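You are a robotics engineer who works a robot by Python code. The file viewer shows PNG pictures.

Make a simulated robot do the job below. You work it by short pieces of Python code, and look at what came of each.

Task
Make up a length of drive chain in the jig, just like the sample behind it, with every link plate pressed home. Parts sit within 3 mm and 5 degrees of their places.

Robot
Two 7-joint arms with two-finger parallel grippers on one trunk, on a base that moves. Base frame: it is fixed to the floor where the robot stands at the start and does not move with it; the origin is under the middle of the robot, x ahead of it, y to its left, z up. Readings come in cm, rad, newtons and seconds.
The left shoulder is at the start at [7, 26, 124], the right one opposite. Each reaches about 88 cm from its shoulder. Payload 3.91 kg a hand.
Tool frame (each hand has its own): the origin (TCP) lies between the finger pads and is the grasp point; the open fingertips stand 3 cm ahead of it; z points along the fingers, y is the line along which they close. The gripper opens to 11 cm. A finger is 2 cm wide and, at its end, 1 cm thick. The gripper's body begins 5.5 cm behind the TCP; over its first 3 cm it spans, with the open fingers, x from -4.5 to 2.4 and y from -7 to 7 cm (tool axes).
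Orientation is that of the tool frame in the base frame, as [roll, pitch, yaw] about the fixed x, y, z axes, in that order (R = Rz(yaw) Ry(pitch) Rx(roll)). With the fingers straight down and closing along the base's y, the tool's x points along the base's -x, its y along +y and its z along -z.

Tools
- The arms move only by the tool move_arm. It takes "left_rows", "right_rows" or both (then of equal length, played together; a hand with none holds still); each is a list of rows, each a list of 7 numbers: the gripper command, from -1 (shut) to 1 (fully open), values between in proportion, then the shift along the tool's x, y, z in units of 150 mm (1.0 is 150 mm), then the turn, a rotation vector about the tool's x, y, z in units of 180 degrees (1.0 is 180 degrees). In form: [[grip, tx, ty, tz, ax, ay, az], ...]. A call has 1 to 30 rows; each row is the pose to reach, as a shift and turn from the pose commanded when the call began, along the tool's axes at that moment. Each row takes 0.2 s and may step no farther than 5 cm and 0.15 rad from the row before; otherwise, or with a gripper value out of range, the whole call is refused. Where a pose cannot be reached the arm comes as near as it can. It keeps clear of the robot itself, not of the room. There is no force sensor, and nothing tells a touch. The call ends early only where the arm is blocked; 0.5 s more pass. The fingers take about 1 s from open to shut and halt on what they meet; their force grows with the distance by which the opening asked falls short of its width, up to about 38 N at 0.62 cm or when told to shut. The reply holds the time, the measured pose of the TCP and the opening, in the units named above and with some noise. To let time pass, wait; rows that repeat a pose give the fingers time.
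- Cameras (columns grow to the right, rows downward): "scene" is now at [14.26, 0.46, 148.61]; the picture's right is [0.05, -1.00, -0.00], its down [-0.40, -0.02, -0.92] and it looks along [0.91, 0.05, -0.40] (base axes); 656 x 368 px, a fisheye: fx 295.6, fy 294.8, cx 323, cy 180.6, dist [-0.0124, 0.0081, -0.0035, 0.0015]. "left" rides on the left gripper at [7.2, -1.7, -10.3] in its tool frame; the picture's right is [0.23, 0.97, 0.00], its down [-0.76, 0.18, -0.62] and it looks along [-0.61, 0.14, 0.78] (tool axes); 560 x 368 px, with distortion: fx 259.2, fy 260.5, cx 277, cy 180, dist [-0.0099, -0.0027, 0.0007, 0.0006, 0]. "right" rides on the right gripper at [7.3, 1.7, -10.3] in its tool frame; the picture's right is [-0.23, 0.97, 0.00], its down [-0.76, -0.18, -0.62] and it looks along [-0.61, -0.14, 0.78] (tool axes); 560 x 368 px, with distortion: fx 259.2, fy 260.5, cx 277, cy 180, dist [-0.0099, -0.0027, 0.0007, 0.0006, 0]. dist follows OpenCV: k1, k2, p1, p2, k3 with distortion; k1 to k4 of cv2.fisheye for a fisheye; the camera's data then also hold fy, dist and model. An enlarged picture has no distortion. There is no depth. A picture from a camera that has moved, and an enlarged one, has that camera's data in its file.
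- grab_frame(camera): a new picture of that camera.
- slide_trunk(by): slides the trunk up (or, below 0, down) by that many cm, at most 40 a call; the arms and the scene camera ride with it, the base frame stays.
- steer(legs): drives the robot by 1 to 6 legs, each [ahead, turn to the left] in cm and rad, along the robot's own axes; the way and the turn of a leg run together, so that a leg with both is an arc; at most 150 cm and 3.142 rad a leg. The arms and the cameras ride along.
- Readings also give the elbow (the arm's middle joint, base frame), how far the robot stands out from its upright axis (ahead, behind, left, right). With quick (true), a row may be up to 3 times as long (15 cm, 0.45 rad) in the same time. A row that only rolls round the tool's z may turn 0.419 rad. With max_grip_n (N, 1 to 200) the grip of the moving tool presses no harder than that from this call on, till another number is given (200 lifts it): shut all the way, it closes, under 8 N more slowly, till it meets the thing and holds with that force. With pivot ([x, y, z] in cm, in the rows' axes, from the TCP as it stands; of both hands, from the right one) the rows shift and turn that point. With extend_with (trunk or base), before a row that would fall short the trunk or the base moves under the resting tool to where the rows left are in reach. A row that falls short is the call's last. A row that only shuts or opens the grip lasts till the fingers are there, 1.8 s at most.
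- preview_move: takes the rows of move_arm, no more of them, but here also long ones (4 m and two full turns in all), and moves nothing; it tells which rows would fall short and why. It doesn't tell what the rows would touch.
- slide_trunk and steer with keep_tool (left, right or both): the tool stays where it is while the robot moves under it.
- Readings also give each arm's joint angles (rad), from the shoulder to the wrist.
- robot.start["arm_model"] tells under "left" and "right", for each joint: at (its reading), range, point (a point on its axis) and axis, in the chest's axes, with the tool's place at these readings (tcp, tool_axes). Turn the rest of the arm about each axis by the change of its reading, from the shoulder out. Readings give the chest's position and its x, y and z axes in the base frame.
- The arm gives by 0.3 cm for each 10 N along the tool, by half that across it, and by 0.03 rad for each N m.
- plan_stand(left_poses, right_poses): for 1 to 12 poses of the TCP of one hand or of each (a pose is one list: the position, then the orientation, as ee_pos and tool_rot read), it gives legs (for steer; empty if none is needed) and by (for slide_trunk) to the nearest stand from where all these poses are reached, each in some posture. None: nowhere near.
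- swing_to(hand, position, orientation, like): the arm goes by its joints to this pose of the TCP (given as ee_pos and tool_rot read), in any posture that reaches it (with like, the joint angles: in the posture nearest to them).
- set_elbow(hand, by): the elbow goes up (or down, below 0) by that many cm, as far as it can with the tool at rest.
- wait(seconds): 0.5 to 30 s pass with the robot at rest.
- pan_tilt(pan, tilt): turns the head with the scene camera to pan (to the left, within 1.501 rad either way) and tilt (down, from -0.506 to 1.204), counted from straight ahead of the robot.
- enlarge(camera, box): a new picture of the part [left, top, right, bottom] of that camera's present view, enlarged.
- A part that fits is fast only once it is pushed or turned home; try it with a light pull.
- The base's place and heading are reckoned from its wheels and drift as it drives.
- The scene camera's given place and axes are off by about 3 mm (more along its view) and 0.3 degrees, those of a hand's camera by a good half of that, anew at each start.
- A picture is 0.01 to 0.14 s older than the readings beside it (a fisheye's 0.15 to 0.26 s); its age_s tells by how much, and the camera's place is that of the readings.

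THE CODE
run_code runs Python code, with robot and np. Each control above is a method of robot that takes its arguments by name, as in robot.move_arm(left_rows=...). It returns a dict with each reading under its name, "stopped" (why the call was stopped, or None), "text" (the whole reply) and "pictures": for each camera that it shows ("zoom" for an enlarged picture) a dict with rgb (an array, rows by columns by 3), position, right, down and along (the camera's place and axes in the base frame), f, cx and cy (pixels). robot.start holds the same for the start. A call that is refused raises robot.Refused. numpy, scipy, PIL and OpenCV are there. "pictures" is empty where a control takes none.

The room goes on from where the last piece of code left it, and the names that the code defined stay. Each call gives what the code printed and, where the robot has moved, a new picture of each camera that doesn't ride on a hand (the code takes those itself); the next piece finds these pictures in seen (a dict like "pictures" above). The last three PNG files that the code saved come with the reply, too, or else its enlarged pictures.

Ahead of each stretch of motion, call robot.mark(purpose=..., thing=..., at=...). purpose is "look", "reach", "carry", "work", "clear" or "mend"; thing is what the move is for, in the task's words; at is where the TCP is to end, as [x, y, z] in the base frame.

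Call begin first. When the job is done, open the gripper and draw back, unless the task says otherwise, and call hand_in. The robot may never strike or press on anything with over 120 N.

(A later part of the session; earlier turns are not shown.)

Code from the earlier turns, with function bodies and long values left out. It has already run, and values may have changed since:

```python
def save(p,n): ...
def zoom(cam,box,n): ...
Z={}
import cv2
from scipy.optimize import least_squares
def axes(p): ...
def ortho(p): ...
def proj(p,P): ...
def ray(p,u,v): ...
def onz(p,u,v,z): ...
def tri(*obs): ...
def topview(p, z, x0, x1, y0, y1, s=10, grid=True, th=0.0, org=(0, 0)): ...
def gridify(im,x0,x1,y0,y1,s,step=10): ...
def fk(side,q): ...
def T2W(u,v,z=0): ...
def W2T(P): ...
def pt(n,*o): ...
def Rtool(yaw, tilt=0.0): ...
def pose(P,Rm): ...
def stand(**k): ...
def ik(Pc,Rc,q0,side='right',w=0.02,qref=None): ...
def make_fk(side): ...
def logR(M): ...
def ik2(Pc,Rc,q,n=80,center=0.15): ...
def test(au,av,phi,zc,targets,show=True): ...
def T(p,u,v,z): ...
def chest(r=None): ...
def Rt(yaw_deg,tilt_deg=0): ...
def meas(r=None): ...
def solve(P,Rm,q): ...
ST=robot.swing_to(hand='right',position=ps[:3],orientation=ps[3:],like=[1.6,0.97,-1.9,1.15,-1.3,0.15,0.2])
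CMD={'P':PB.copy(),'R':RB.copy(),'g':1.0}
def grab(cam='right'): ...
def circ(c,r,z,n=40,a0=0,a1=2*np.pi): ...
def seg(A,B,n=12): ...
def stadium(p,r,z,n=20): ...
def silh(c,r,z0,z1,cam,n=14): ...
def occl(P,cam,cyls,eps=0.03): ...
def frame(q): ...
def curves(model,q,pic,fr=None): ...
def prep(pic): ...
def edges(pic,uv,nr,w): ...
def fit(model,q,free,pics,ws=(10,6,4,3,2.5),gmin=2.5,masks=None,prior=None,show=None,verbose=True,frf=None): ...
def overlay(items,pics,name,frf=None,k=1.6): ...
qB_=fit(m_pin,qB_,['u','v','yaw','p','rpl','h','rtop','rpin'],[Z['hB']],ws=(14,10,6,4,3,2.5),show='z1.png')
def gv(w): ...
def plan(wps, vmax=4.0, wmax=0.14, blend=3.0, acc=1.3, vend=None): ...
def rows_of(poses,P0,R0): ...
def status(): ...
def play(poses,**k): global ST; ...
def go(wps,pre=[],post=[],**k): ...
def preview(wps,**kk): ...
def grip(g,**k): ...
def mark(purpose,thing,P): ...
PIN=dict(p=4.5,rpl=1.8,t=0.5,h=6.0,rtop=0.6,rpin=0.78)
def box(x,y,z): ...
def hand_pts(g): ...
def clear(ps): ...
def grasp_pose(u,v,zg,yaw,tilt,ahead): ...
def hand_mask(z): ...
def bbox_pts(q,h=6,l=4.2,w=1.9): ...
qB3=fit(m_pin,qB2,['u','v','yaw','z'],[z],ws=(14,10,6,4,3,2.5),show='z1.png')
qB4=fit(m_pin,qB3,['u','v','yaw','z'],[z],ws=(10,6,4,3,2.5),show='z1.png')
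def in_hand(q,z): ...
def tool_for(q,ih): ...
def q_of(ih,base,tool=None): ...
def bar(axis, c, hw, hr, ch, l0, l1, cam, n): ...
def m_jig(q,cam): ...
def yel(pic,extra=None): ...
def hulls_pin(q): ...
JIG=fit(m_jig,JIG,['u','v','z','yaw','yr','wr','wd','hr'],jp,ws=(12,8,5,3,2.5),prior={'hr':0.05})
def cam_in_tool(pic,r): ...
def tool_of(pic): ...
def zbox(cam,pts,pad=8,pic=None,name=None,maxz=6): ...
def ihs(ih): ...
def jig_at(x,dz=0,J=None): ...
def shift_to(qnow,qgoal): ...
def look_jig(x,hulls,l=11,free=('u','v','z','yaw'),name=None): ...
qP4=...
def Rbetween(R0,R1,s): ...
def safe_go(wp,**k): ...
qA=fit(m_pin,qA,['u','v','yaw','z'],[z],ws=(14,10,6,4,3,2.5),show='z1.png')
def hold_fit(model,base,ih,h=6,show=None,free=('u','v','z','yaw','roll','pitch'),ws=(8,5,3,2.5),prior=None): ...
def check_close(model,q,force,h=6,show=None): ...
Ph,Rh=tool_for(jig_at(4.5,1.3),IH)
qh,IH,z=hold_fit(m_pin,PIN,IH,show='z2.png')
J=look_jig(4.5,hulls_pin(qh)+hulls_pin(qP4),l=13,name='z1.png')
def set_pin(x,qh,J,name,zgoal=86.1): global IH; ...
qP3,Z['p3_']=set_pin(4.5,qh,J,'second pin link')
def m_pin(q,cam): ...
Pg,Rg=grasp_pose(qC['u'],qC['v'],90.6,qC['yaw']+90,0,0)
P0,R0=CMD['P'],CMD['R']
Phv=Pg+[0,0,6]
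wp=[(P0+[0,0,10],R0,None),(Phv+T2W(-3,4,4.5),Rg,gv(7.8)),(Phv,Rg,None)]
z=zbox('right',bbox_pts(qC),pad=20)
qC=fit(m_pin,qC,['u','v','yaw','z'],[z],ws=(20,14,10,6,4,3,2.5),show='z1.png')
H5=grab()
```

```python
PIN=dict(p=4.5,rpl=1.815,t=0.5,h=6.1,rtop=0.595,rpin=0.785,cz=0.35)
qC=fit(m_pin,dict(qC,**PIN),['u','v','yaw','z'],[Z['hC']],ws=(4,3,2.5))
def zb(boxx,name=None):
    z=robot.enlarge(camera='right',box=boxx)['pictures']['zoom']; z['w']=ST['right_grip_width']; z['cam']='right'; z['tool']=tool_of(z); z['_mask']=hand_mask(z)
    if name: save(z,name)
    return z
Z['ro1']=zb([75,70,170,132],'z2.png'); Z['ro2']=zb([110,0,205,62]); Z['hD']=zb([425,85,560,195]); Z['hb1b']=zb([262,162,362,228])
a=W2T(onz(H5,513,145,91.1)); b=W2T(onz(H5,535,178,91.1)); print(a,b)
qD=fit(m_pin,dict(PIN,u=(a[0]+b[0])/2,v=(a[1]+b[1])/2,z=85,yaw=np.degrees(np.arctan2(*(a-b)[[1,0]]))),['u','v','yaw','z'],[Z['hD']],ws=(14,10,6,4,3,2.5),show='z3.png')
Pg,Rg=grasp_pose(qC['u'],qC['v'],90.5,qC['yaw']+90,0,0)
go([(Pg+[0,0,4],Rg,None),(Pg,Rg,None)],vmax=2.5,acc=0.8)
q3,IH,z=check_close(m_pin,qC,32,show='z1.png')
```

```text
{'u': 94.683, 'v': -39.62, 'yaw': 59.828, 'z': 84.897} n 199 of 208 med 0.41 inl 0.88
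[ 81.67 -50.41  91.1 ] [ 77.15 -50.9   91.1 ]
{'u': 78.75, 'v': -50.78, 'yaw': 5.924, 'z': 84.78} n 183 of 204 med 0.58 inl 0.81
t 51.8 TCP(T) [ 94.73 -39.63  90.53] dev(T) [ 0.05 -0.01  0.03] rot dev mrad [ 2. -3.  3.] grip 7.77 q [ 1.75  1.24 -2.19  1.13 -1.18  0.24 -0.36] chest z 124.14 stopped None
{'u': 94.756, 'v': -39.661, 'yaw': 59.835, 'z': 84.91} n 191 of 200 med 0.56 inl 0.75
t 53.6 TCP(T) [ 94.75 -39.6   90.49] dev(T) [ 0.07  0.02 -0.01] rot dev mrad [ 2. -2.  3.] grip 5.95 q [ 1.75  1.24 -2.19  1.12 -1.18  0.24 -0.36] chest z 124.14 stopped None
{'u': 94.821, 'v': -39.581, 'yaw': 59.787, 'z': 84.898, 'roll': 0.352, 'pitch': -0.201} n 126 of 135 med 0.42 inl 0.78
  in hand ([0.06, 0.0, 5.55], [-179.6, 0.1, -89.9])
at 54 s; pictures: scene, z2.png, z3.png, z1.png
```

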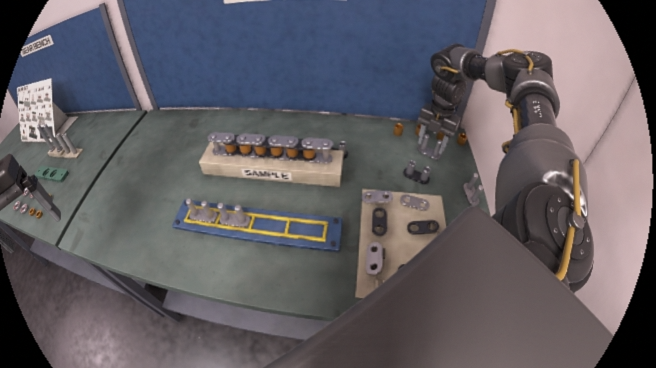

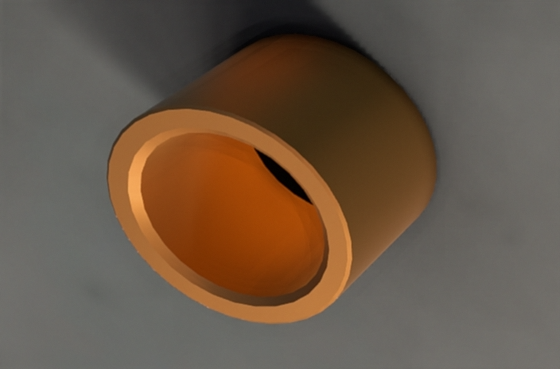

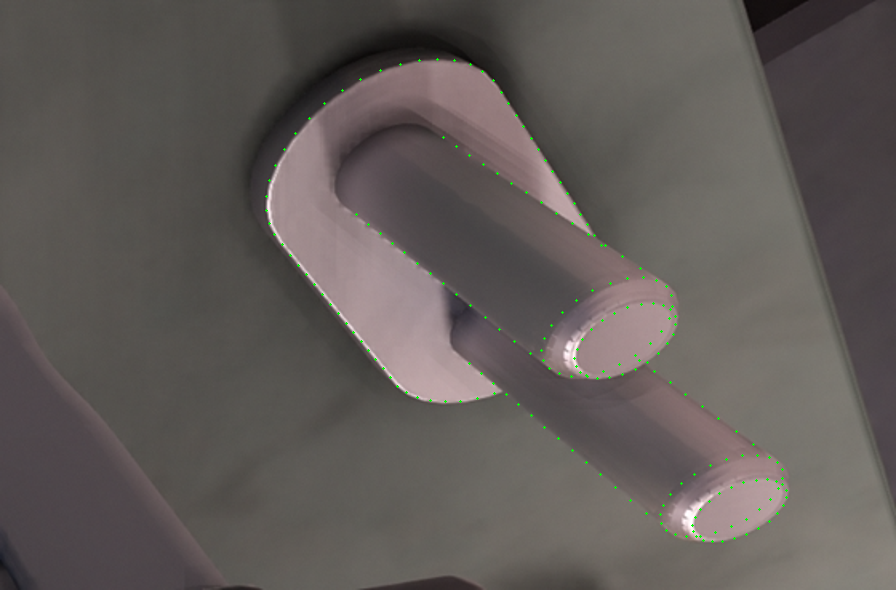

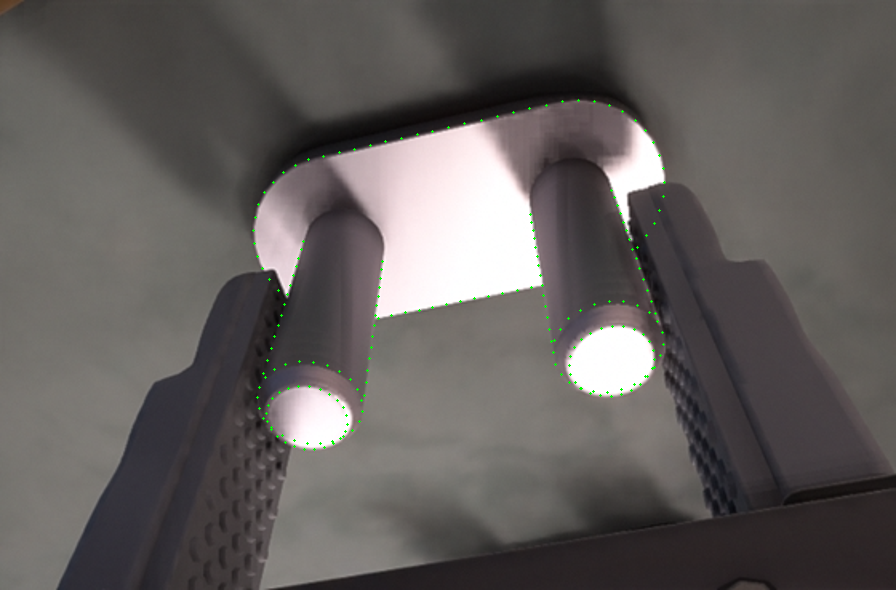

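```python
PIN.update(h=6.04,rpl=1.805,cz=0.32)
q3=fit(m_pin,dict(q3,**PIN),['u','v','yaw','z','roll','pitch'],[z],ws=(4,3,2.5),prior={'roll':2,'pitch':2}); IH=in_hand(q3,z); print(ihs(IH))
Ph,Rh=tool_for(jig_at(-4.5,1.2),IH); P0,R0=CMD['P'],CMD['R']
wp=[(P0+T2W(-1,0,9),R0,None),(T2W(68,-15,99.5),Rbetween(R0,Rh,0.8),None),(Ph+[0,0,7],Rh,None),(Ph,Rh,None)]
for P,Rm,g in plan(wp,blend=5): print(W2T(P+Rm@IH[0]).round(1),end=' ')
mark('carry','third pin link to its pocket in the jig',Ph-[0,0,1.2])
safe_go(wp,blend=5,vend=0.8)
qh,IH,z=hold_fit(m_pin,PIN,IH,show='z2.png')
J=look_jig(-6,hulls_pin(qh)+hulls_pin(qP4)+hulls_pin(qP3),l=13,name='z1.png'); print('goal',jig_at(-4.5,0,J))
z=zbox('right',bbox_pts(qP3),pad=10); qP3b=fit(m_pin,dict(qP3,**PIN,roll=0,pitch=0),['u','v','z','yaw','roll','pitch'],[z],ws=(10,6,4,3),show='z3.png')
```

```text
{'u': 94.847, 'v': -39.608, 'yaw': 59.958, 'z': 84.975, 'roll': 0.057, 'pitch': -0.074} n 126 of 135 med 0.37 inl 0.84
([0.09, 0.01, 5.48], [-179.9, -0.0, -90.1])
[ 94.7 -39.7  85.8] [ 94.4 -39.7  87.8] [ 94.1 -39.6  90.9] [ 92.8 -38.7  93.4] [ 90.4 -36.5  94. ] [ 87.7 -33.8  94. ] [ 84.9 -31.2  94. ] [ 82.1 -28.5  94. ] [ 79.4 -25.8  94. ] [ 76.6 -23.2  94. ] [ 73.8 -20.5  94. ] [ 71.1 -17.9  94. ] [ 68.8 -14.9  94. ] [ 67.  -11.6  94.1] [65.8 -8.  94.2] [64.6 -4.3 94.2] [63.5 -0.7 94.3] [62.7  1.7 93. ] [62.6  2.1 90.2] [62.6  2.1 88.2] [62.6  2.1 87.4] max u 103.5  min z 88.4
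21 rows: every row is in reach
t 58.8 TCP(T) [62.38  2.09 92.86] dev(T) [-0.1   0.03  0.03] rot dev mrad [-5. -2. -4.] grip 5.95 q [ 1.74  0.4  -2.02  1.89 -1.16  0.04  0.67] chest z 124.05 stopped None
{'u': 62.606, 'v': 2.007, 'z': 87.477, 'yaw': 89.343, 'roll': 0.039, 'pitch': -0.011} n 128 of 136 med 0.40 inl 0.84
  in hand ([0.05, 0.0, 5.55], [-179.8, 0.2, -89.7])
{'u': 62.589, 'v': 6.704, 'z': 86.377, 'yaw': 90.078} n 139 of 139 med 0.29 inl 0.93
goal {'u': np.float64(62.594917222611976), 'v': np.float64(2.2043223965005376), 'z': 86.37699570959825, 'yaw': 90.0775738519565}
{'u': 62.575, 'v': 11.296, 'z': 86.263, 'yaw': 89.56, 'roll': 0.239, 'pitch': -0.353} n 160 of 189 med 0.20 inl 0.83
at 59 s; pictures: scene, z2.png, z1.png, z3.png
```

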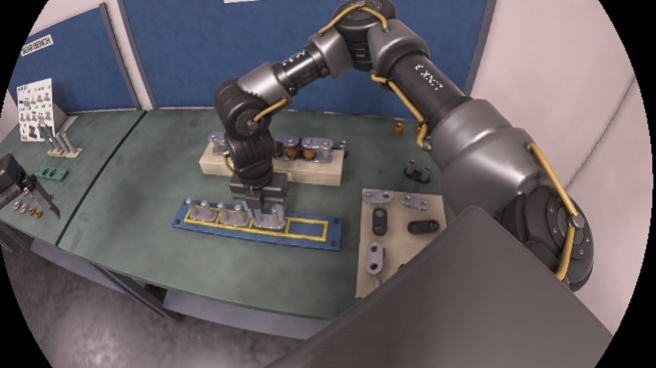

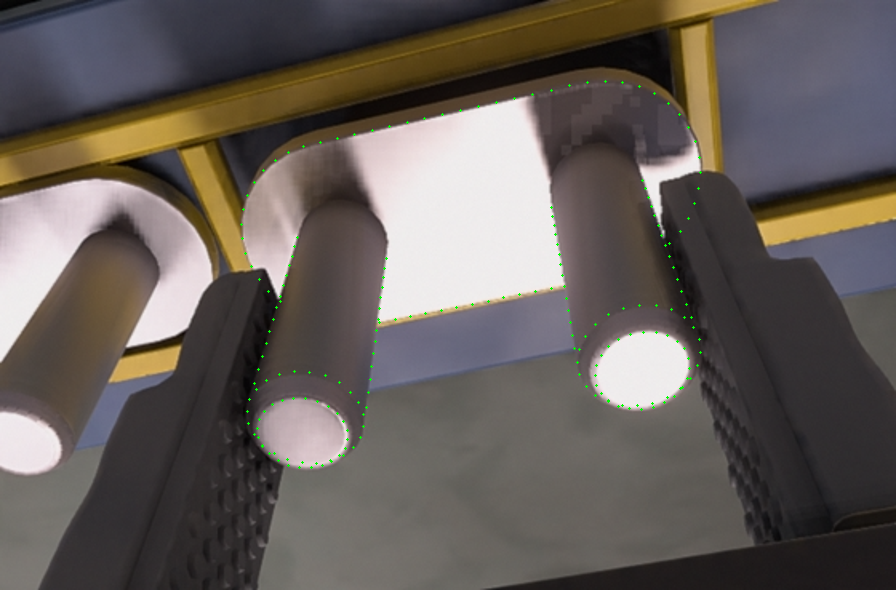

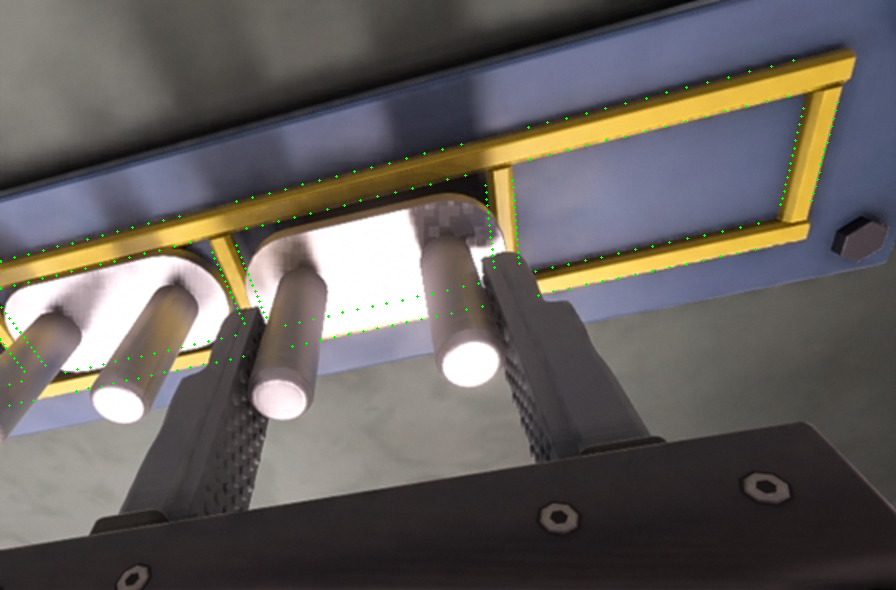

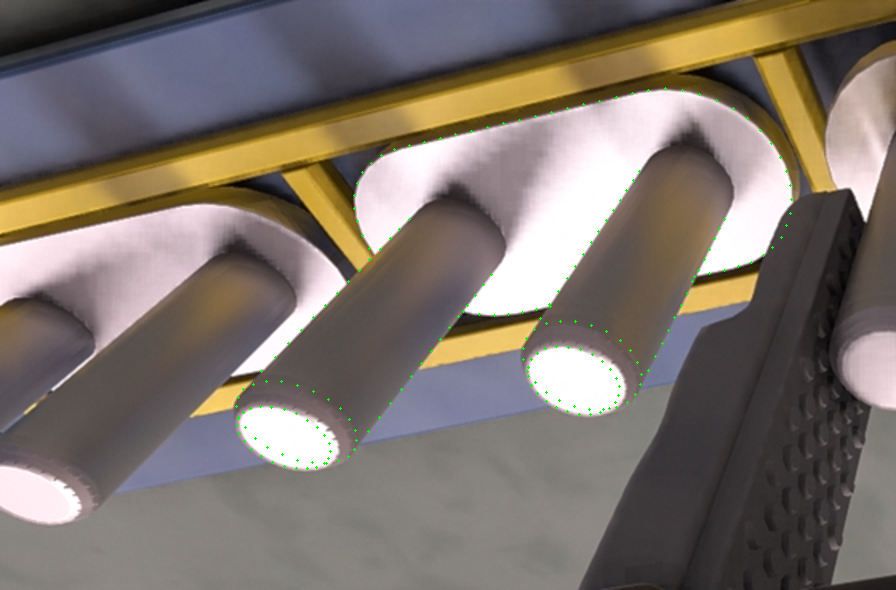

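```python
def set_pin(x,qh,J,name,zgoal=86.2,zexp=86.25):
    global IH
    g=jig_at(x,0,J); g['z']=zgoal
    Pp,Rp=shift_to(dict(qh,roll=0,pitch=0),g)
    go([(Pp+[0,0,0.7],Rp,None),(Pp,Rp,None)],vmax=0.7,acc=0.4)
    q,IH,z=hold_fit(m_pin,PIN,IH)
    if abs(q['z']-zexp)>0.2 or abs(q['pitch'])>1.5 or abs(q['roll'])>2.5:
        overlay([(m_pin,q)],[z],'z1.png'); raise RuntimeError('not seated')
    mark('clear',name,CMD['P']+[0,0,8])
    grip(gv(7.6))
    z=zbox('right',bbox_pts(q),pad=14)
    return fit(m_pin,q,['u','v','z','yaw','roll','pitch'],[z],ws=(8,5,3,2.5),show='z1.png'),z
J['u']-=0.03
qP2,Z['p2_']=set_pin(-4.5,qh,J,'third pin link')
```

```text
t 59.9 TCP(T) [62.35  2.3  91.8 ] dev(T) [-0.09  0.05  0.25] rot dev mrad [ 1.  2. -3.] grip 5.95 q [ 1.72  0.39 -2.03  1.87 -1.15  0.01  0.64] chest z 124.05 stopped None
{'u': 62.554, 'v': 2.354, 'z': 86.209, 'yaw': 90.439, 'roll': 0.245, 'pitch': -0.425} n 127 of 134 med 0.39 inl 0.82
  in hand ([0.07, -0.0, 5.51], [-179.7, 0.3, -89.8])
t 60.7 TCP(T) [62.56  2.32 91.45] dev(T) [ 0.12  0.06 -0.1 ] rot dev mrad [ 0.  1. -1.] grip 7.54 q [ 1.72  0.39 -2.03  1.87 -1.15  0.01  0.64] chest z 124.05 stopped None
{'u': 62.455, 'v': 2.239, 'z': 86.179, 'yaw': 90.276, 'roll': 0.263, 'pitch': -0.39} n 184 of 193 med 0.35 inl 0.89
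at 61 s; pictures: scene, z1.png
```

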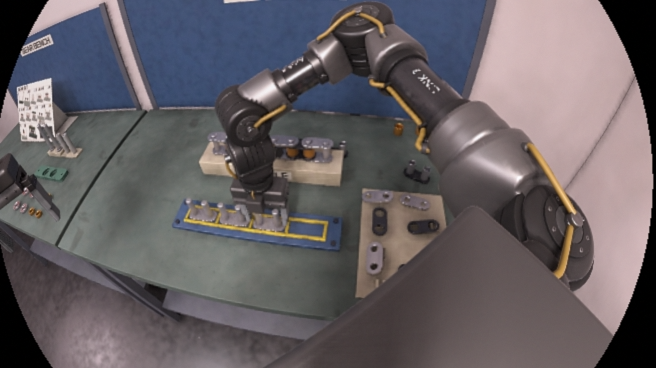

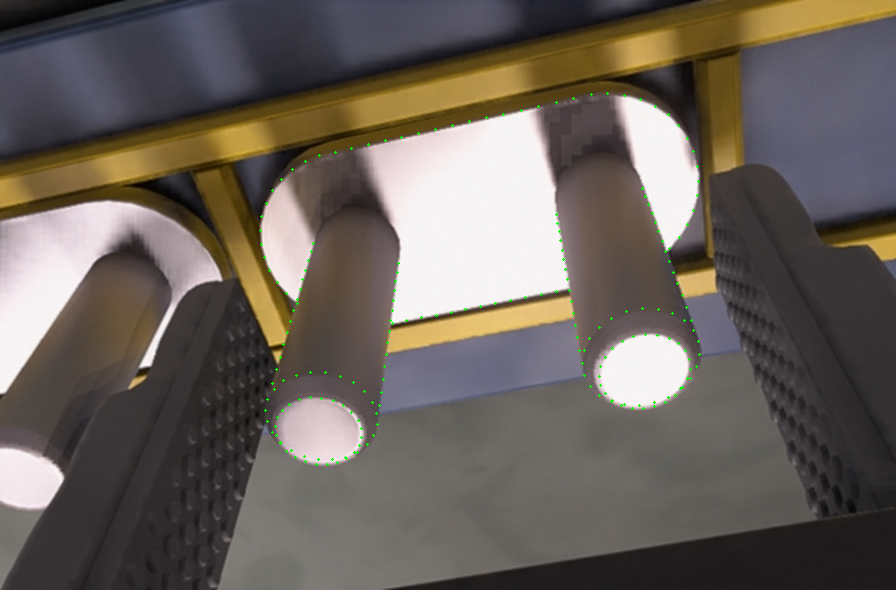

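```python
qD=dict(PIN,u=78.9,v=-50.7,z=85.0,yaw=6)
Pg,Rg=grasp_pose(qD['u'],qD['v'],90.5,qD['yaw']+90,0,0)
P0,R0=CMD['P'],CMD['R']; Phv=Pg+[0,0,6]
wp=[(P0+[0,0,7],R0,None),(T2W(72,-20,98.5),Rbetween(R0,Rg,0.45),gv(7.8)),(Phv,Rg,None)]
mark('reach','fourth pin link',Pg)
safe_go(wp,blend=5)
z=zbox('right',bbox_pts(qD),pad=20); Z['hD2']=z
qD=fit(m_pin,qD,['u','v','yaw','z'],[z],ws=(20,14,10,6,4,3,2.5),show='z1.png')
H6=grab(); save(H6,'z2.png')
```

```text
max u 85.1  min z 89.4
19 rows: right hand would fall short: row 14, 15, 16, 17, 18, 19 (row 14: joint 3, 5 at its end (1 is at the shoulder); short by 3.5 cm and 0.087 rad; another posture of the arm reaches the last pose; with extend_with the robot looks for a place from which the rows are in reach)
Traceback (most recent call last):
  File "code48", line 7, in <module>
    safe_go(wp,blend=5)
    ~~~~~~~^^^^^^^^^^^^
  File "code39", line 6, in safe_go
    if 'short' in r['text']: raise RuntimeError('short')
                             ^^^^^^^^^^^^^^^^^^^^^^^^^^^
RuntimeError: short
at 61 s; pictures: scene
```

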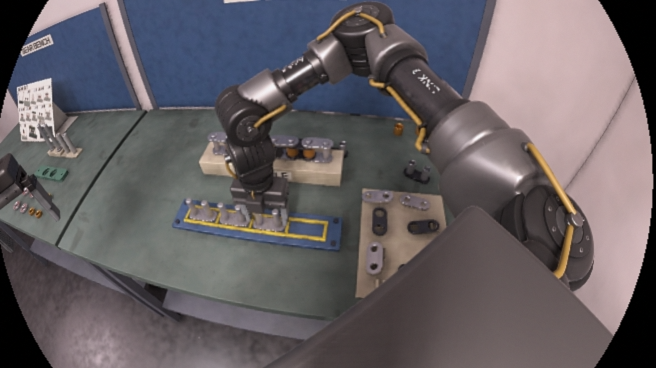

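```python
def m_bush(q,cam):
    p=q['p']; cs=stadium(p,q['rpl'],q['t']); cyl=[]
    for s in(1,-1):
        c=(s*p/2,0); cs+=[circ(c,q['rto'],q['h'],28),circ(c,q['rti'],q['h'],24)]+silh(c,q['rb'],q['t']+0.3,q['h']-0.3,cam); cyl.append((c,q['rb'],0,q['h']-0.1))
    return cs,cyl
def m_rol(q,cam):
    d=np.arctan2(cam[1],cam[0]); 
    return [circ((0,0),q['ro'],q['h'],48),circ((0,0),q['ri'],q['h'],40),circ((0,0),q['ro'],0.05,20,d-1.2,d+1.2)]+silh((0,0),q['ro'],0.3,q['h']-0.2,cam,20),[((0,0),q['ro'],0,q['h'])]
a=W2T(onz(H5,291,219,89.4)); b=W2T(onz(H5,336,211,89.4)); print(a,b)
BUSH=dict(p=4.5,rpl=1.8,t=0.5,h=4.4,rb=1.15,rto=1.08,rti=0.9)
qb1=dict(BUSH,u=(a[0]+b[0])/2,v=(a[1]+b[1])/2,z=85,yaw=np.degrees(np.arctan2(*(a-b)[[1,0]])))
qb1=fit(m_bush,qb1,['u','v','yaw','h','rb','rto','rti','rpl'],[Z['hb1b']],ws=(12,8,5,3,2.5))
qb1b=fit(m_bush,qb1,['u','v','yaw','h','rb','rto','rti','rpl'],[Z['hb1']],ws=(16,12,8,5,3,2.5))
a=W2T(onz(Z['hA'],452,264,89.4)); b=W2T(onz(Z['hA'],406,328,89.4)); print(a,b)
qb2=dict(qb1b,u=(a[0]+b[0])/2,v=(a[1]+b[1])/2,z=85,yaw=np.degrees(np.arctan2(*(b-a)[[1,0]])))
qb2=fit(m_bush,qb2,['u','v','yaw','h'],[Z['hA']],ws=(8,5,3,2.5))
a=W2T(onz(Z['ro1'],230,216,88.2)); ROL=dict(ro=1.65,ri=1.35,h=3.2)
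qr1=fit(m_rol,dict(ROL,u=a[0],v=a[1],z=85,yaw=0),['u','v','ro','ri','h'],[Z['ro1']],ws=(16,12,8,5,3,2.5))
overlay([(m_bush,qb1b),(m_bush,qb2),(m_rol,qr1)],[Z['hb1b'],Z['hb1'],Z['hA'],Z['ro1']],'z1.png',k=1.3)
P0,R0=CMD['P'],CMD['R']
Pg,Rg=grasp_pose(qb1['u'],qb1['v'],89.3,qb1['yaw']+90,0,0)
preview([(P0+[0,0,6],R0,None),(T2W(72,-18,97),Rbetween(R0,Rg,0.6),None),(Pg+[0,0,5.5],Rg,None),(Pg,Rg,None)],blend=4)
```

```text
[ 85.32 -32.71  89.4 ] [ 83.22 -36.59  89.4 ]
{'u': 84.363, 'v': -34.612, 'yaw': 65.421, 'h': -934972.573, 'rb': 0.781, 'rto': 0.967, 'rti': 0.9, 'rpl': 1.771} n 35 of 70 med 0.35 inl 0.83
code24:15: RuntimeWarning: invalid value encountered in arccos
  a=np.arctan2(d[1],d[0]); b=np.arccos(r/L)
{'u': 84.167, 'v': -34.842, 'yaw': 68.703, 'h': -34505250.127, 'rb': -3.885, 'rto': 0.967, 'rti': 0.9, 'rpl': 2.018} n 27 of 45 med 0.58 inl 0.70
[ 90.14 -12.83  89.4 ] [90.35 -8.27 89.4 ]
{'u': 90.224, 'v': -10.488, 'yaw': 92.551, 'h': -34505250.127} n 49 of 70 med 0.64 inl 0.73
{'u': 102.947, 'v': -29.96, 'ro': 1.613, 'ri': 1.369, 'h': 2.825} n 79 of 148 med 0.46 inl 0.72
17 rows: every row is in reach
at 61 s; pictures: scene, z1.png
```

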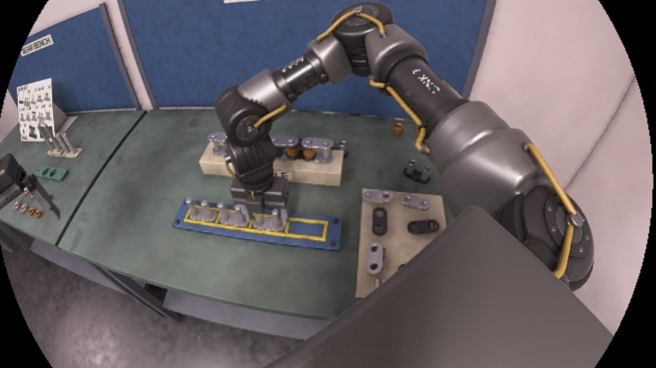

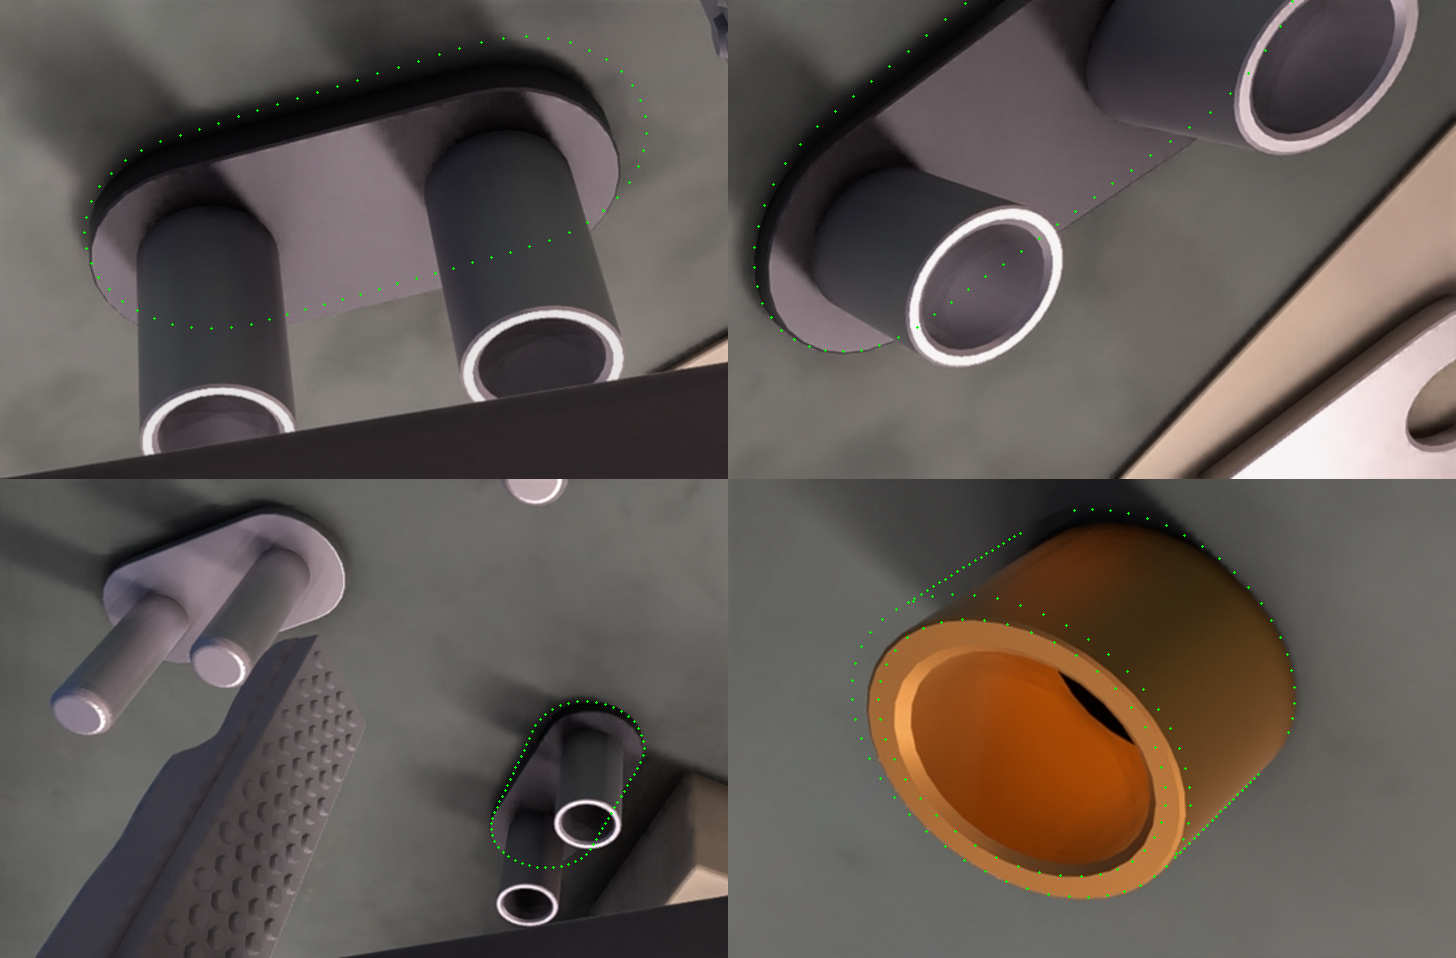

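```python
_fit=fit
def fit(model,q,free,pics,prior=None,**k):
    pr={a:(10 if a in('yaw','roll','pitch') else 0.6) for a in free}; pr.update(prior or {}); pr={a:b for a,b in pr.items() if a in free}
    return _fit(model,q,free,pics,prior=pr,**k)
def fit_pts(q,free,obs):
    # obs: (pic, fn(q)->local 3D point, (u,v))
    def res(x):
        qq=dict(q,**dict(zip(free,x))); o,Rm=frame(qq)
        return np.concatenate([proj(p,o+Rm@np.array(f(qq)))-np.array(uv) for p,f,uv in obs])
    r=least_squares(res,[q[k] for k in free]); q=dict(q,**dict(zip(free,map(float,r.x)))); print({k:round(q[k],2) for k in free},r.fun.round(1)); return q
BUSH=dict(p=4.5,rpl=1.8,t=0.5,h=4.4,rb=1.1,rto=1.04,rti=0.92)
q=dict(BUSH,u=84.3,v=-34.6,z=85,yaw=62); p=Z['hb1b']
q=fit_pts(q,['u','v','yaw','h'],[(p,lambda q:(2.25,0,q['h']),(168,335)),(p,lambda q:(-2.25,0,q['h']),(417,277)),(p,lambda q:(2.25,0,.5),(160,195)),(p,lambda q:(-2.25,0,.5),(383,140))])
qb1=fit(m_bush,q,['u','v','yaw','h','rb','rto','rti','rpl'],[p],ws=(6,4,3,2.5),gmin=1.5)
a=W2T(onz(Z['hb1'],197,221,85+qb1['h'])); print(a); o,Rm=frame(qb1); b=W2T(o+Rm@[2.25,0,0])
qb1b=fit(m_bush,dict(qb1,u=qb1['u']+a[0]-b[0],v=qb1['v']+a[1]-b[1]),['u','v','yaw','h','rb','rto','rti','rpl'],[Z['hb1']],ws=(8,6,4,3,2.5),gmin=1.5)
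a=W2T(onz(Z['hA'],452,264,85+qb1['h'])); b=W2T(onz(Z['hA'],406,328,85+qb1['h']))
qb2=dict(qb1,u=(a[0]+b[0])/2,v=(a[1]+b[1])/2,z=85,yaw=np.degrees(np.arctan2(*(b-a)[[1,0]])))
qb2=fit(m_bush,qb2,['u','v','yaw','z'],[Z['hA']],ws=(4,3,2.5),gmin=1.5)
pts=np.array([W2T(onz(Z['ro1'],x,y,88.1)) for x,y in[(108,170),(185,109),(300,165),(351,255),(275,323),(160,280)]])
c=np.linalg.lstsq(np.c_[2*pts[:,:2],np.ones(6)],(pts[:,:2]**2).sum(1),rcond=None)[0]; print(c[:2],np.sqrt(c[2]+c[0]**2+c[1]**2))
qr1=fit(m_rol,dict(ro=1.5,ri=1.27,h=3.1,u=c[0],v=c[1],z=85,yaw=0),['u','v','ro','ri','h'],[Z['ro1']],ws=(10,8,5,3,2.5),gmin=1.5)
overlay([(m_bush,qb1),(m_bush,qb2),(m_rol,qr1)],[Z['hb1b'],Z['hb1'],Z['hA'],Z['ro1']],'z1.png',k=1.3)
```

```text
{'u': 83.84, 'v': -34.42, 'yaw': 65.75, 'h': 4.21} [ 0.2 -0.5 -0.2  0.5  0.2  0.3 -0.1 -0.4]
{'u': 83.8, 'v': -34.37, 'yaw': 65.473, 'h': 4.212, 'rb': 1.089, 'rto': 1.04, 'rti': 0.92, 'rpl': 1.782} n 89 of 92 med 0.25 inl 0.98
[ 84.82 -32.59  89.21]
{'u': 83.892, 'v': -34.61, 'yaw': 65.54, 'h': 4.261, 'rb': 1.085, 'rto': 1.055, 'rti': 0.92, 'rpl': 1.78} n 168 of 168 med 0.21 inl 0.91
{'u': 90.313, 'v': -10.638, 'yaw': 86.883, 'z': 85.358} n 210 of 211 med 0.43 inl 0.84
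[102.82 -30.03] 1.4816769657133488
{'u': 102.844, 'v': -30.005, 'ro': 1.512, 'ri': 1.246, 'h': 2.983} n 137 of 148 med 0.29 inl 0.87
at 61 s; pictures: z1.png
```

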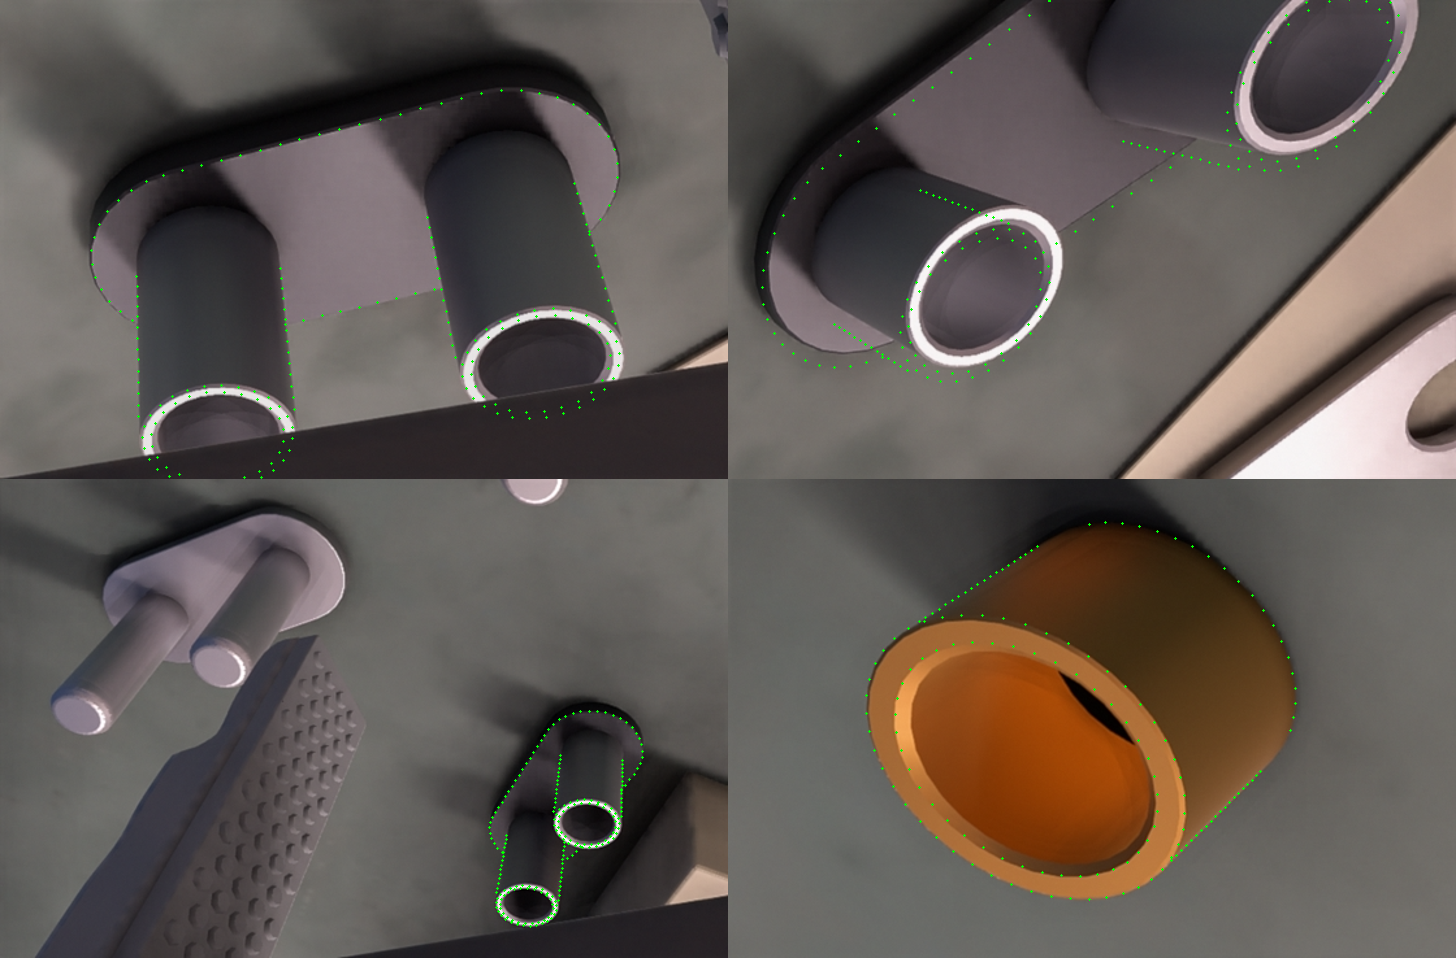

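```python
BUSH=dict(p=4.5,rpl=1.785,t=0.5,h=4.23,rb=1.088,rto=1.045,rti=0.92); ROL=dict(ro=1.51,ri=1.245,h=3.0)
qb1=dict(BUSH,u=83.85,v=-34.45,z=85.0,yaw=65.5)
Pg,Rg=grasp_pose(qb1['u'],qb1['v'],89.6,qb1['yaw']+90,0,0)
P0,R0=CMD['P'],CMD['R']
mark('reach','first bush link',Pg)
safe_go([(P0+[0,0,6],R0,None),(T2W(72,-18,97),Rbetween(R0,Rg,0.6),gv(8.4)),(Pg+[0,0,5],Rg,None)],blend=4)
z=zbox('right',bbox_pts(qb1,h=4.3),pad=20); Z['hb1c']=z
qb1=fit(m_bush,qb1,['u','v','yaw','z'],[z],ws=(14,10,6,4,3,2.5),gmin=1.5,show='z1.png')
H6=grab(); save(H6,'z2.png')
```

```text
max u 93.2  min z 89.4
15 rows: every row is in reach
t 64.3 TCP(T) [ 83.83 -34.5   94.71] dev(T) [-0.02 -0.05  0.11] rot dev mrad [ 0.  3. -4.] grip 8.36 q [ 1.93  1.41 -2.11  1.76 -1.38  0.02 -0.03] chest z 124.2 stopped None
{'u': 84.057, 'v': -34.658, 'yaw': 65.503, 'z': 85.117} n 209 of 211 med 0.38 inl 0.87
at 64 s; pictures: scene, z1.png, z2.png
```

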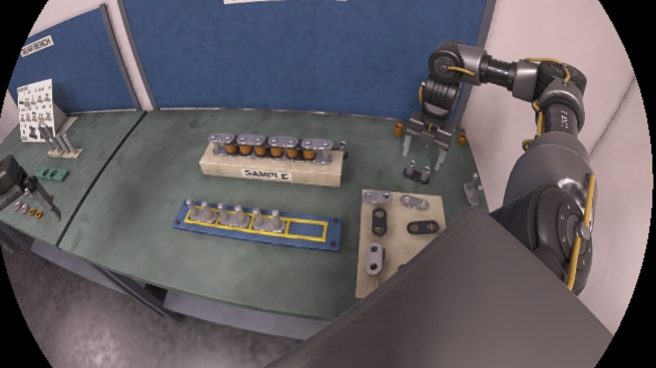

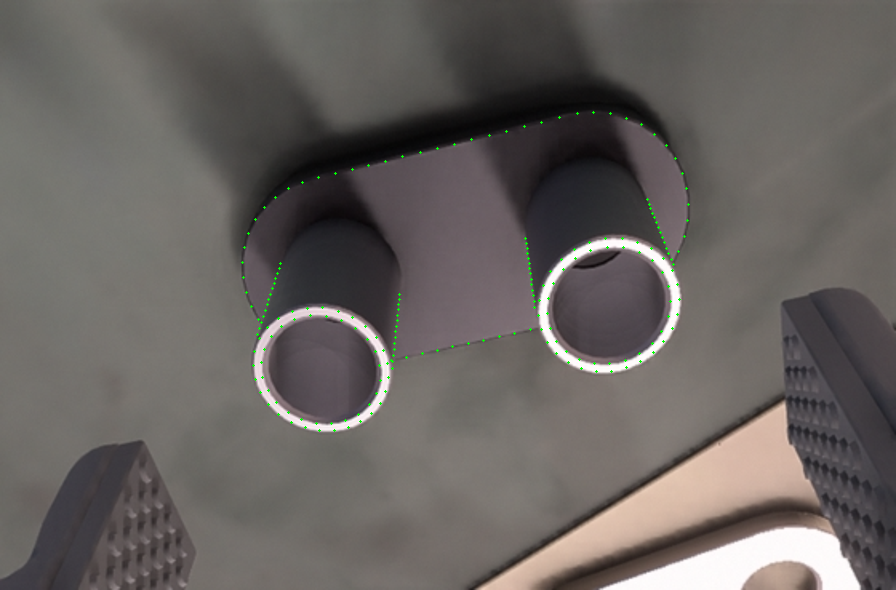

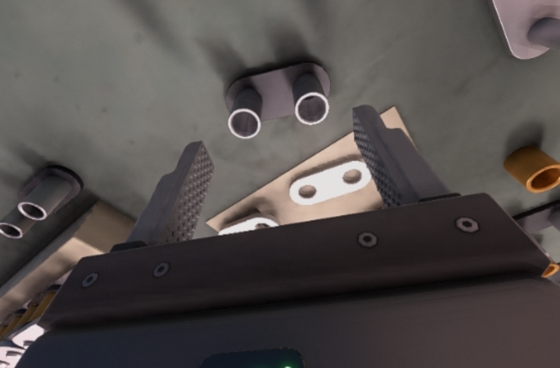

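```python
_fit2=fit
def fit(model,q,free,pics,gmin=1.8,**k): return _fit2(model,q,free,pics,gmin=gmin,**k)
Pg,Rg=grasp_pose(qb1['u'],qb1['v'],89.5,qb1['yaw']+90,0,0)
go([(Pg+[0,0,3],Rg,None),(Pg,Rg,None)],vmax=2.5,acc=0.8)
q3,IH,z=check_close(m_bush,qb1,25,h=4.3,show='z1.png')
JIG.update(u=62.56,v=6.63,z=86.22,yaw=90.1)
Ph,Rh=tool_for(jig_at(9,7.0),IH); P0,R0=CMD['P'],CMD['R']
wp=[(P0+T2W(0,0,4.5),R0,None),(T2W(69,-15,98.5),Rbetween(R0,Rh,0.8),None),(Ph+T2W(0,-4,1.5),Rh,None),(Ph,Rh,None)]
for P,Rm,g in plan(wp,blend=4): print(W2T(P+Rm@IH[0]).round(1),end=' ')
mark('carry','first bush link onto the pins',Ph-[0,0,6.5])
safe_go(wp,blend=4,vend=0.8)
qh,IH,z=hold_fit(m_bush,BUSH,IH,h=4.3,show='z2.png')
H7=grab(); save(H7,'z3.png')
```

```text
t 65.6 TCP(T) [ 84.02 -34.74  89.61] dev(T) [-0.04 -0.08  0.11] rot dev mrad [-0.  1. -2.] grip 8.36 q [ 1.87  1.37 -2.24  1.72 -1.19  0.01 -0.04] chest z 124.05 stopped None
{'u': 84.031, 'v': -34.635, 'yaw': 65.671, 'z': 85.259} n 199 of 199 med 0.39 inl 0.85
t 67.0 TCP(T) [ 83.92 -34.73  89.6 ] dev(T) [-0.14 -0.07  0.1 ] rot dev mrad [-0.  1. -2.] grip 6.57 q [ 1.87  1.37 -2.24  1.72 -1.18  0.01 -0.04] chest z 124.05 stopped None
{'u': 83.963, 'v': -34.694, 'yaw': 65.569, 'z': 85.177, 'roll': -0.371, 'pitch': -0.11} n 136 of 136 med 0.34 inl 0.92
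  in hand ([0.0, 0.02, 4.36], [179.5, 0.0, -90.3])
[ 84.  -34.7  85.9] [ 84.  -34.7  87.9] [ 83.2 -33.5  89.9] [ 80.9 -30.6  90.6] [ 78.6 -27.6  91.3] [ 76.3 -24.6  91.9] [ 74.1 -21.7  92.6] [ 71.8 -18.7  93.3] [ 69.7 -15.6  93.9] [ 68.3 -12.2  94.2] [67.4 -8.5 94.3] [66.5 -4.8 94.4] [65.6 -1.1 94.4] [64.7  2.6 94.5] [63.8  6.3 94.6] [62.9 10.  94.7] [62.6 13.  94.2] [62.5 14.9 93.5] [62.5 15.6 93.2] max u 93.4  min z 87.4
19 rows: every row is in reach
t 71.2 TCP(T) [62.49 15.69 97.71] dev(T) [-0.09  0.04  0.13] rot dev mrad [-2. -3.  2.] grip 6.57 q [ 1.8   0.07 -2.02  1.34 -1.19  0.33  0.48] chest z 123.98 stopped None
{'u': 62.469, 'v': 15.759, 'z': 93.371, 'yaw': 89.932, 'roll': 0.242, 'pitch': 0.032} n 134 of 137 med 0.24 inl 0.93
  in hand ([-0.05, 0.02, 4.4], [179.9, 0.1, -90.2])
at 71 s; pictures: scene, z1.png, z2.png, z3.png
```

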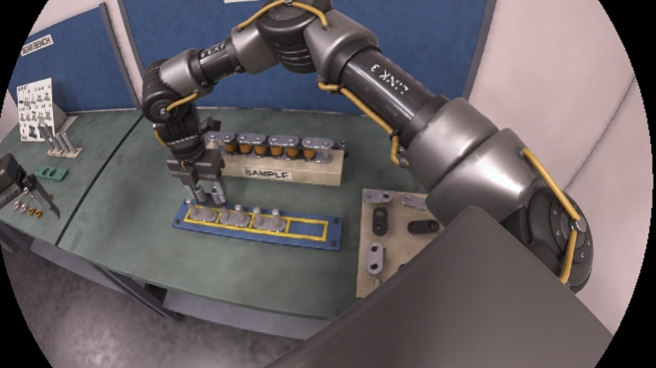

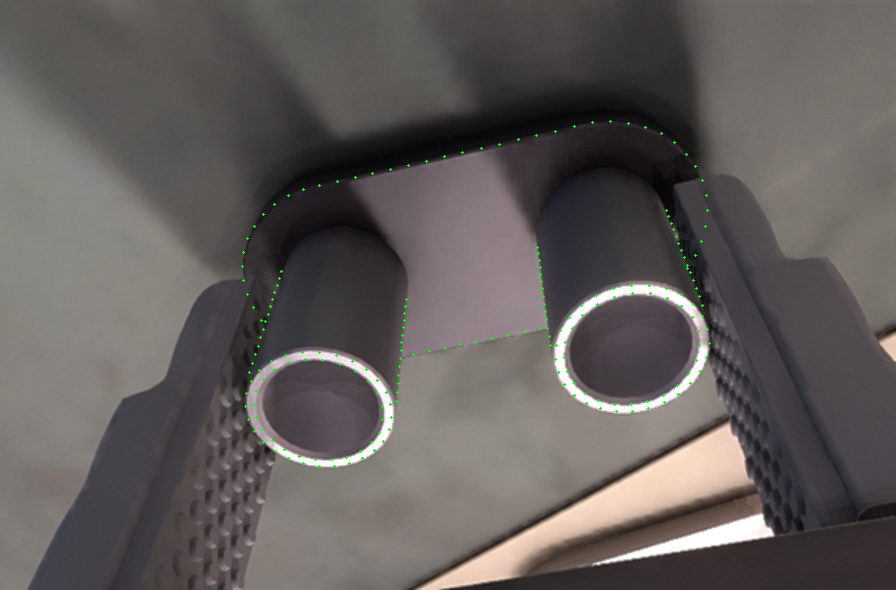

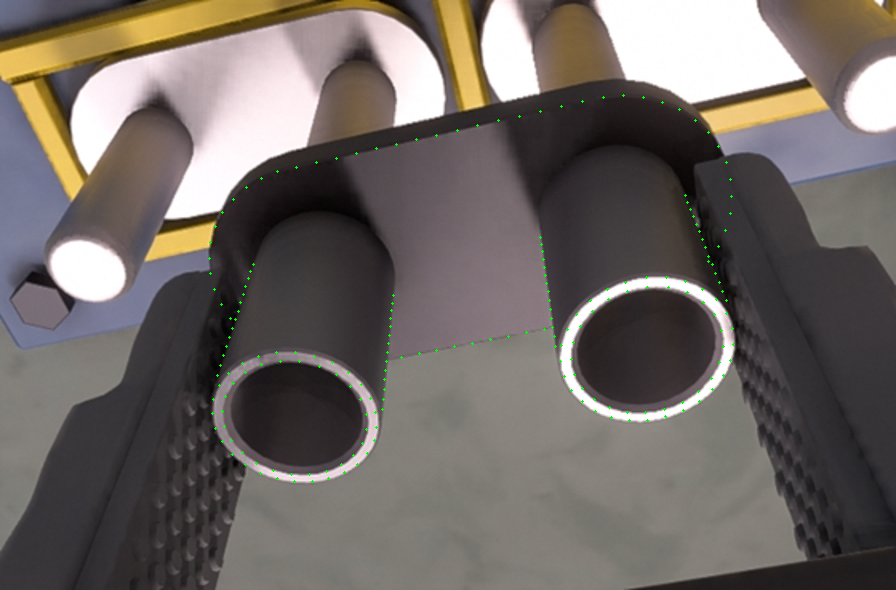

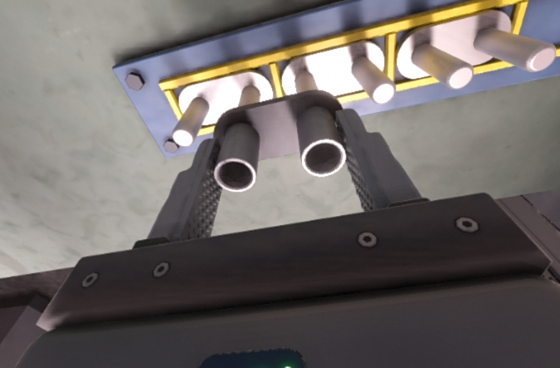

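```python
def hulls_bush(q):
    o,Rm=frame(q); out=[np.vstack([c[0] for z in(0,q['t']) for c in stadium(q['p'],q['rpl'],z)])]
    for s in(1,-1): out.append(np.vstack([circ((s*2.25,0),q['rb'],z,16)[0] for z in(0,q['h'])]))
    return [o+a@Rm.T for a in out]
def masked(pic,hulls,d=7):
    p=dict(pic); m=pic.get('_mask'); m=np.zeros(pic['rgb'].shape[:2],bool) if m is None else m.copy()
    for pts in hulls:
        mm=np.zeros(m.shape,np.uint8); cv2.fillConvexPoly(mm,cv2.convexHull(np.clip(proj(pic,pts),-9000,9000).astype(np.int32)),1); m|=cv2.dilate(mm,np.ones((d,d),np.uint8))>0
    p['_mask']=m; return p
def loc(q,p): o,Rm=frame(q); return W2T(o+Rm@np.array(p,float))
def fit_link(q,hulls,pic=None):
    z=zbox('right',bbox_pts(q),pad=6,pic=pic)
    q=fit(m_pin,dict(q,**PIN,roll=0,pitch=0),['u','v','z','yaw','roll','pitch'],[masked(z,hulls)],ws=(10,6,4,3,2.5),prior={'roll':0.15,'pitch':0.15}); return q,z
def goal_between(a,b,z):
    d=a-b; return dict(u=(a[0]+b[0])/2,v=(a[1]+b[1])/2,z=z,yaw=np.degrees(np.arctan2(d[1],d[0])))
qP4,z4=fit_link(qP4,hulls_bush(qh)); qP3,z3=fit_link(qP3b,hulls_bush(qh))
overlay([(m_pin,qP4),(m_pin,qP3)],[z4,z3],'z1.png',k=1.3)
a=loc(qP4,(-2.25,0,6)); b=loc(qP3,(2.25,0,6)); print('pin tops',a,b,np.linalg.norm(a-b)); G=goal_between(a,b,0); print(G)
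print('bush feet',loc(qh,(2.25,0,0)),loc(qh,(-2.25,0,0)))
```

```text
{'u': 62.616, 'v': 20.234, 'z': 86.243, 'yaw': 89.003, 'roll': -0.036, 'pitch': -0.123} n 122 of 130 med 0.18 inl 0.90
{'u': 62.634, 'v': 11.232, 'z': 86.188, 'yaw': 89.942, 'roll': -0.011, 'pitch': -0.25} n 133 of 139 med 0.34 inl 0.77
pin tops [62.57 17.97 92.24] [62.64 13.46 92.2 ] 4.5160834499929905
{'u': np.float64(62.604233561800314), 'v': np.float64(15.713787359674354), 'z': 0, 'yaw': np.float64(90.78475557158919)}
bush feet [62.47 18.01 93.37] [62.47 13.51 93.37]
at 71 s; pictures: z1.png
```

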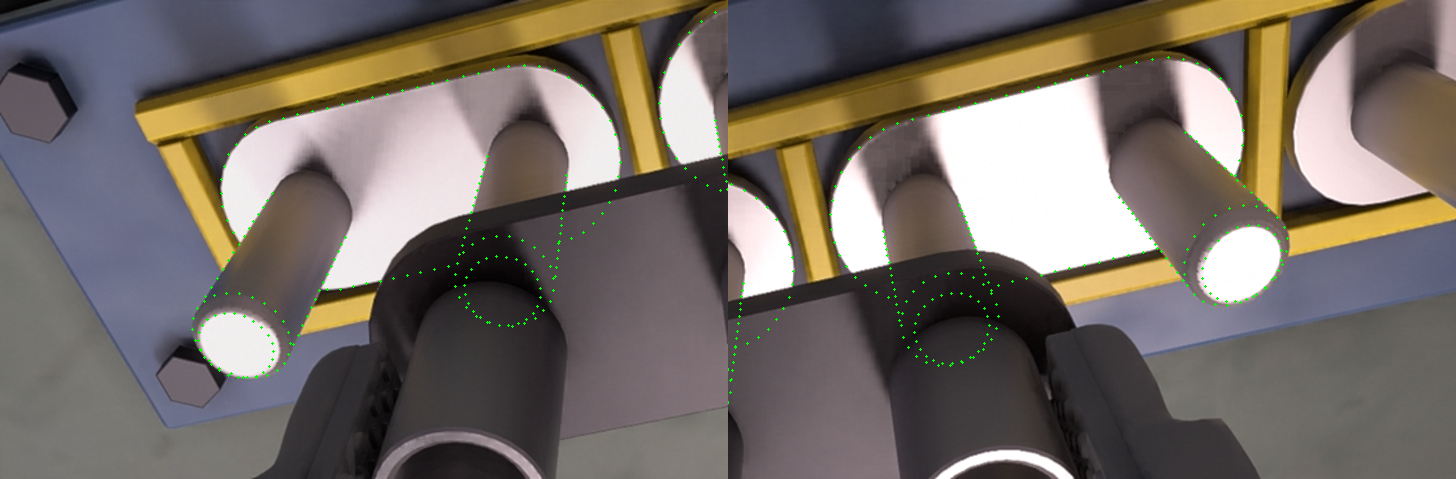

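```python
def slide_on(model,base,qh,G,ztop,zend,h,enter=1.3):
    global IH
    Pp,Rp=shift_to(qh,dict(G,z=ztop))
    go([(Pp+[0,0,0.4],Rp,None),(Pp-[0,0,enter],Rp,None)],vmax=0.8,acc=0.4,blend=0.3)
    q,IH,z=hold_fit(model,base,IH,h=h)
    if abs(q['z']-(ztop-enter))>0.35:
        overlay([(model,q)],[z],'z1.png'); raise RuntimeError('did not enter')
    go([(Pp-[0,0,ztop-zend],Rp,None)],vmax=1.5,acc=0.5)
    q,IH,z=hold_fit(model,base,IH,h=h,show='z1.png'); return q
qh=slide_on(m_bush,BUSH,dict(qh,roll=0,pitch=0),G,92.22,86.78,4.3)
```

```text
t 72.5 TCP(T) [62.76 15.73 95.09] dev(T) [ 0.04  0.11 -0.04] rot dev mrad [-4. -0. -5.] grip 6.57 q [ 1.75  0.07 -2.04  1.32 -1.17  0.3   0.46] chest z 123.98 stopped None
{'u': 62.692, 'v': 15.756, 'z': 90.831, 'yaw': 90.578, 'roll': 0.189, 'pitch': 0.067} n 137 of 139 med 0.22 inl 0.94
  in hand ([-0.06, 0.02, 4.41], [179.8, 0.1, -90.2])
t 73.8 TCP(T) [62.78 15.61 91.27] dev(T) [ 0.07 -0.01  0.28] rot dev mrad [ 2. -5. -6.] grip 6.57 q [ 1.68  0.06 -2.06  1.28 -1.13  0.24  0.45] chest z 123.88 stopped None
{'u': 62.762, 'v': 15.616, 'z': 87.01, 'yaw': 90.281, 'roll': -0.062, 'pitch': -0.208} n 115 of 138 med 0.15 inl 0.92
  in hand ([-0.05, 0.01, 4.41], [179.8, 0.2, -90.2])
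at 74 s; pictures: scene, z1.png
```

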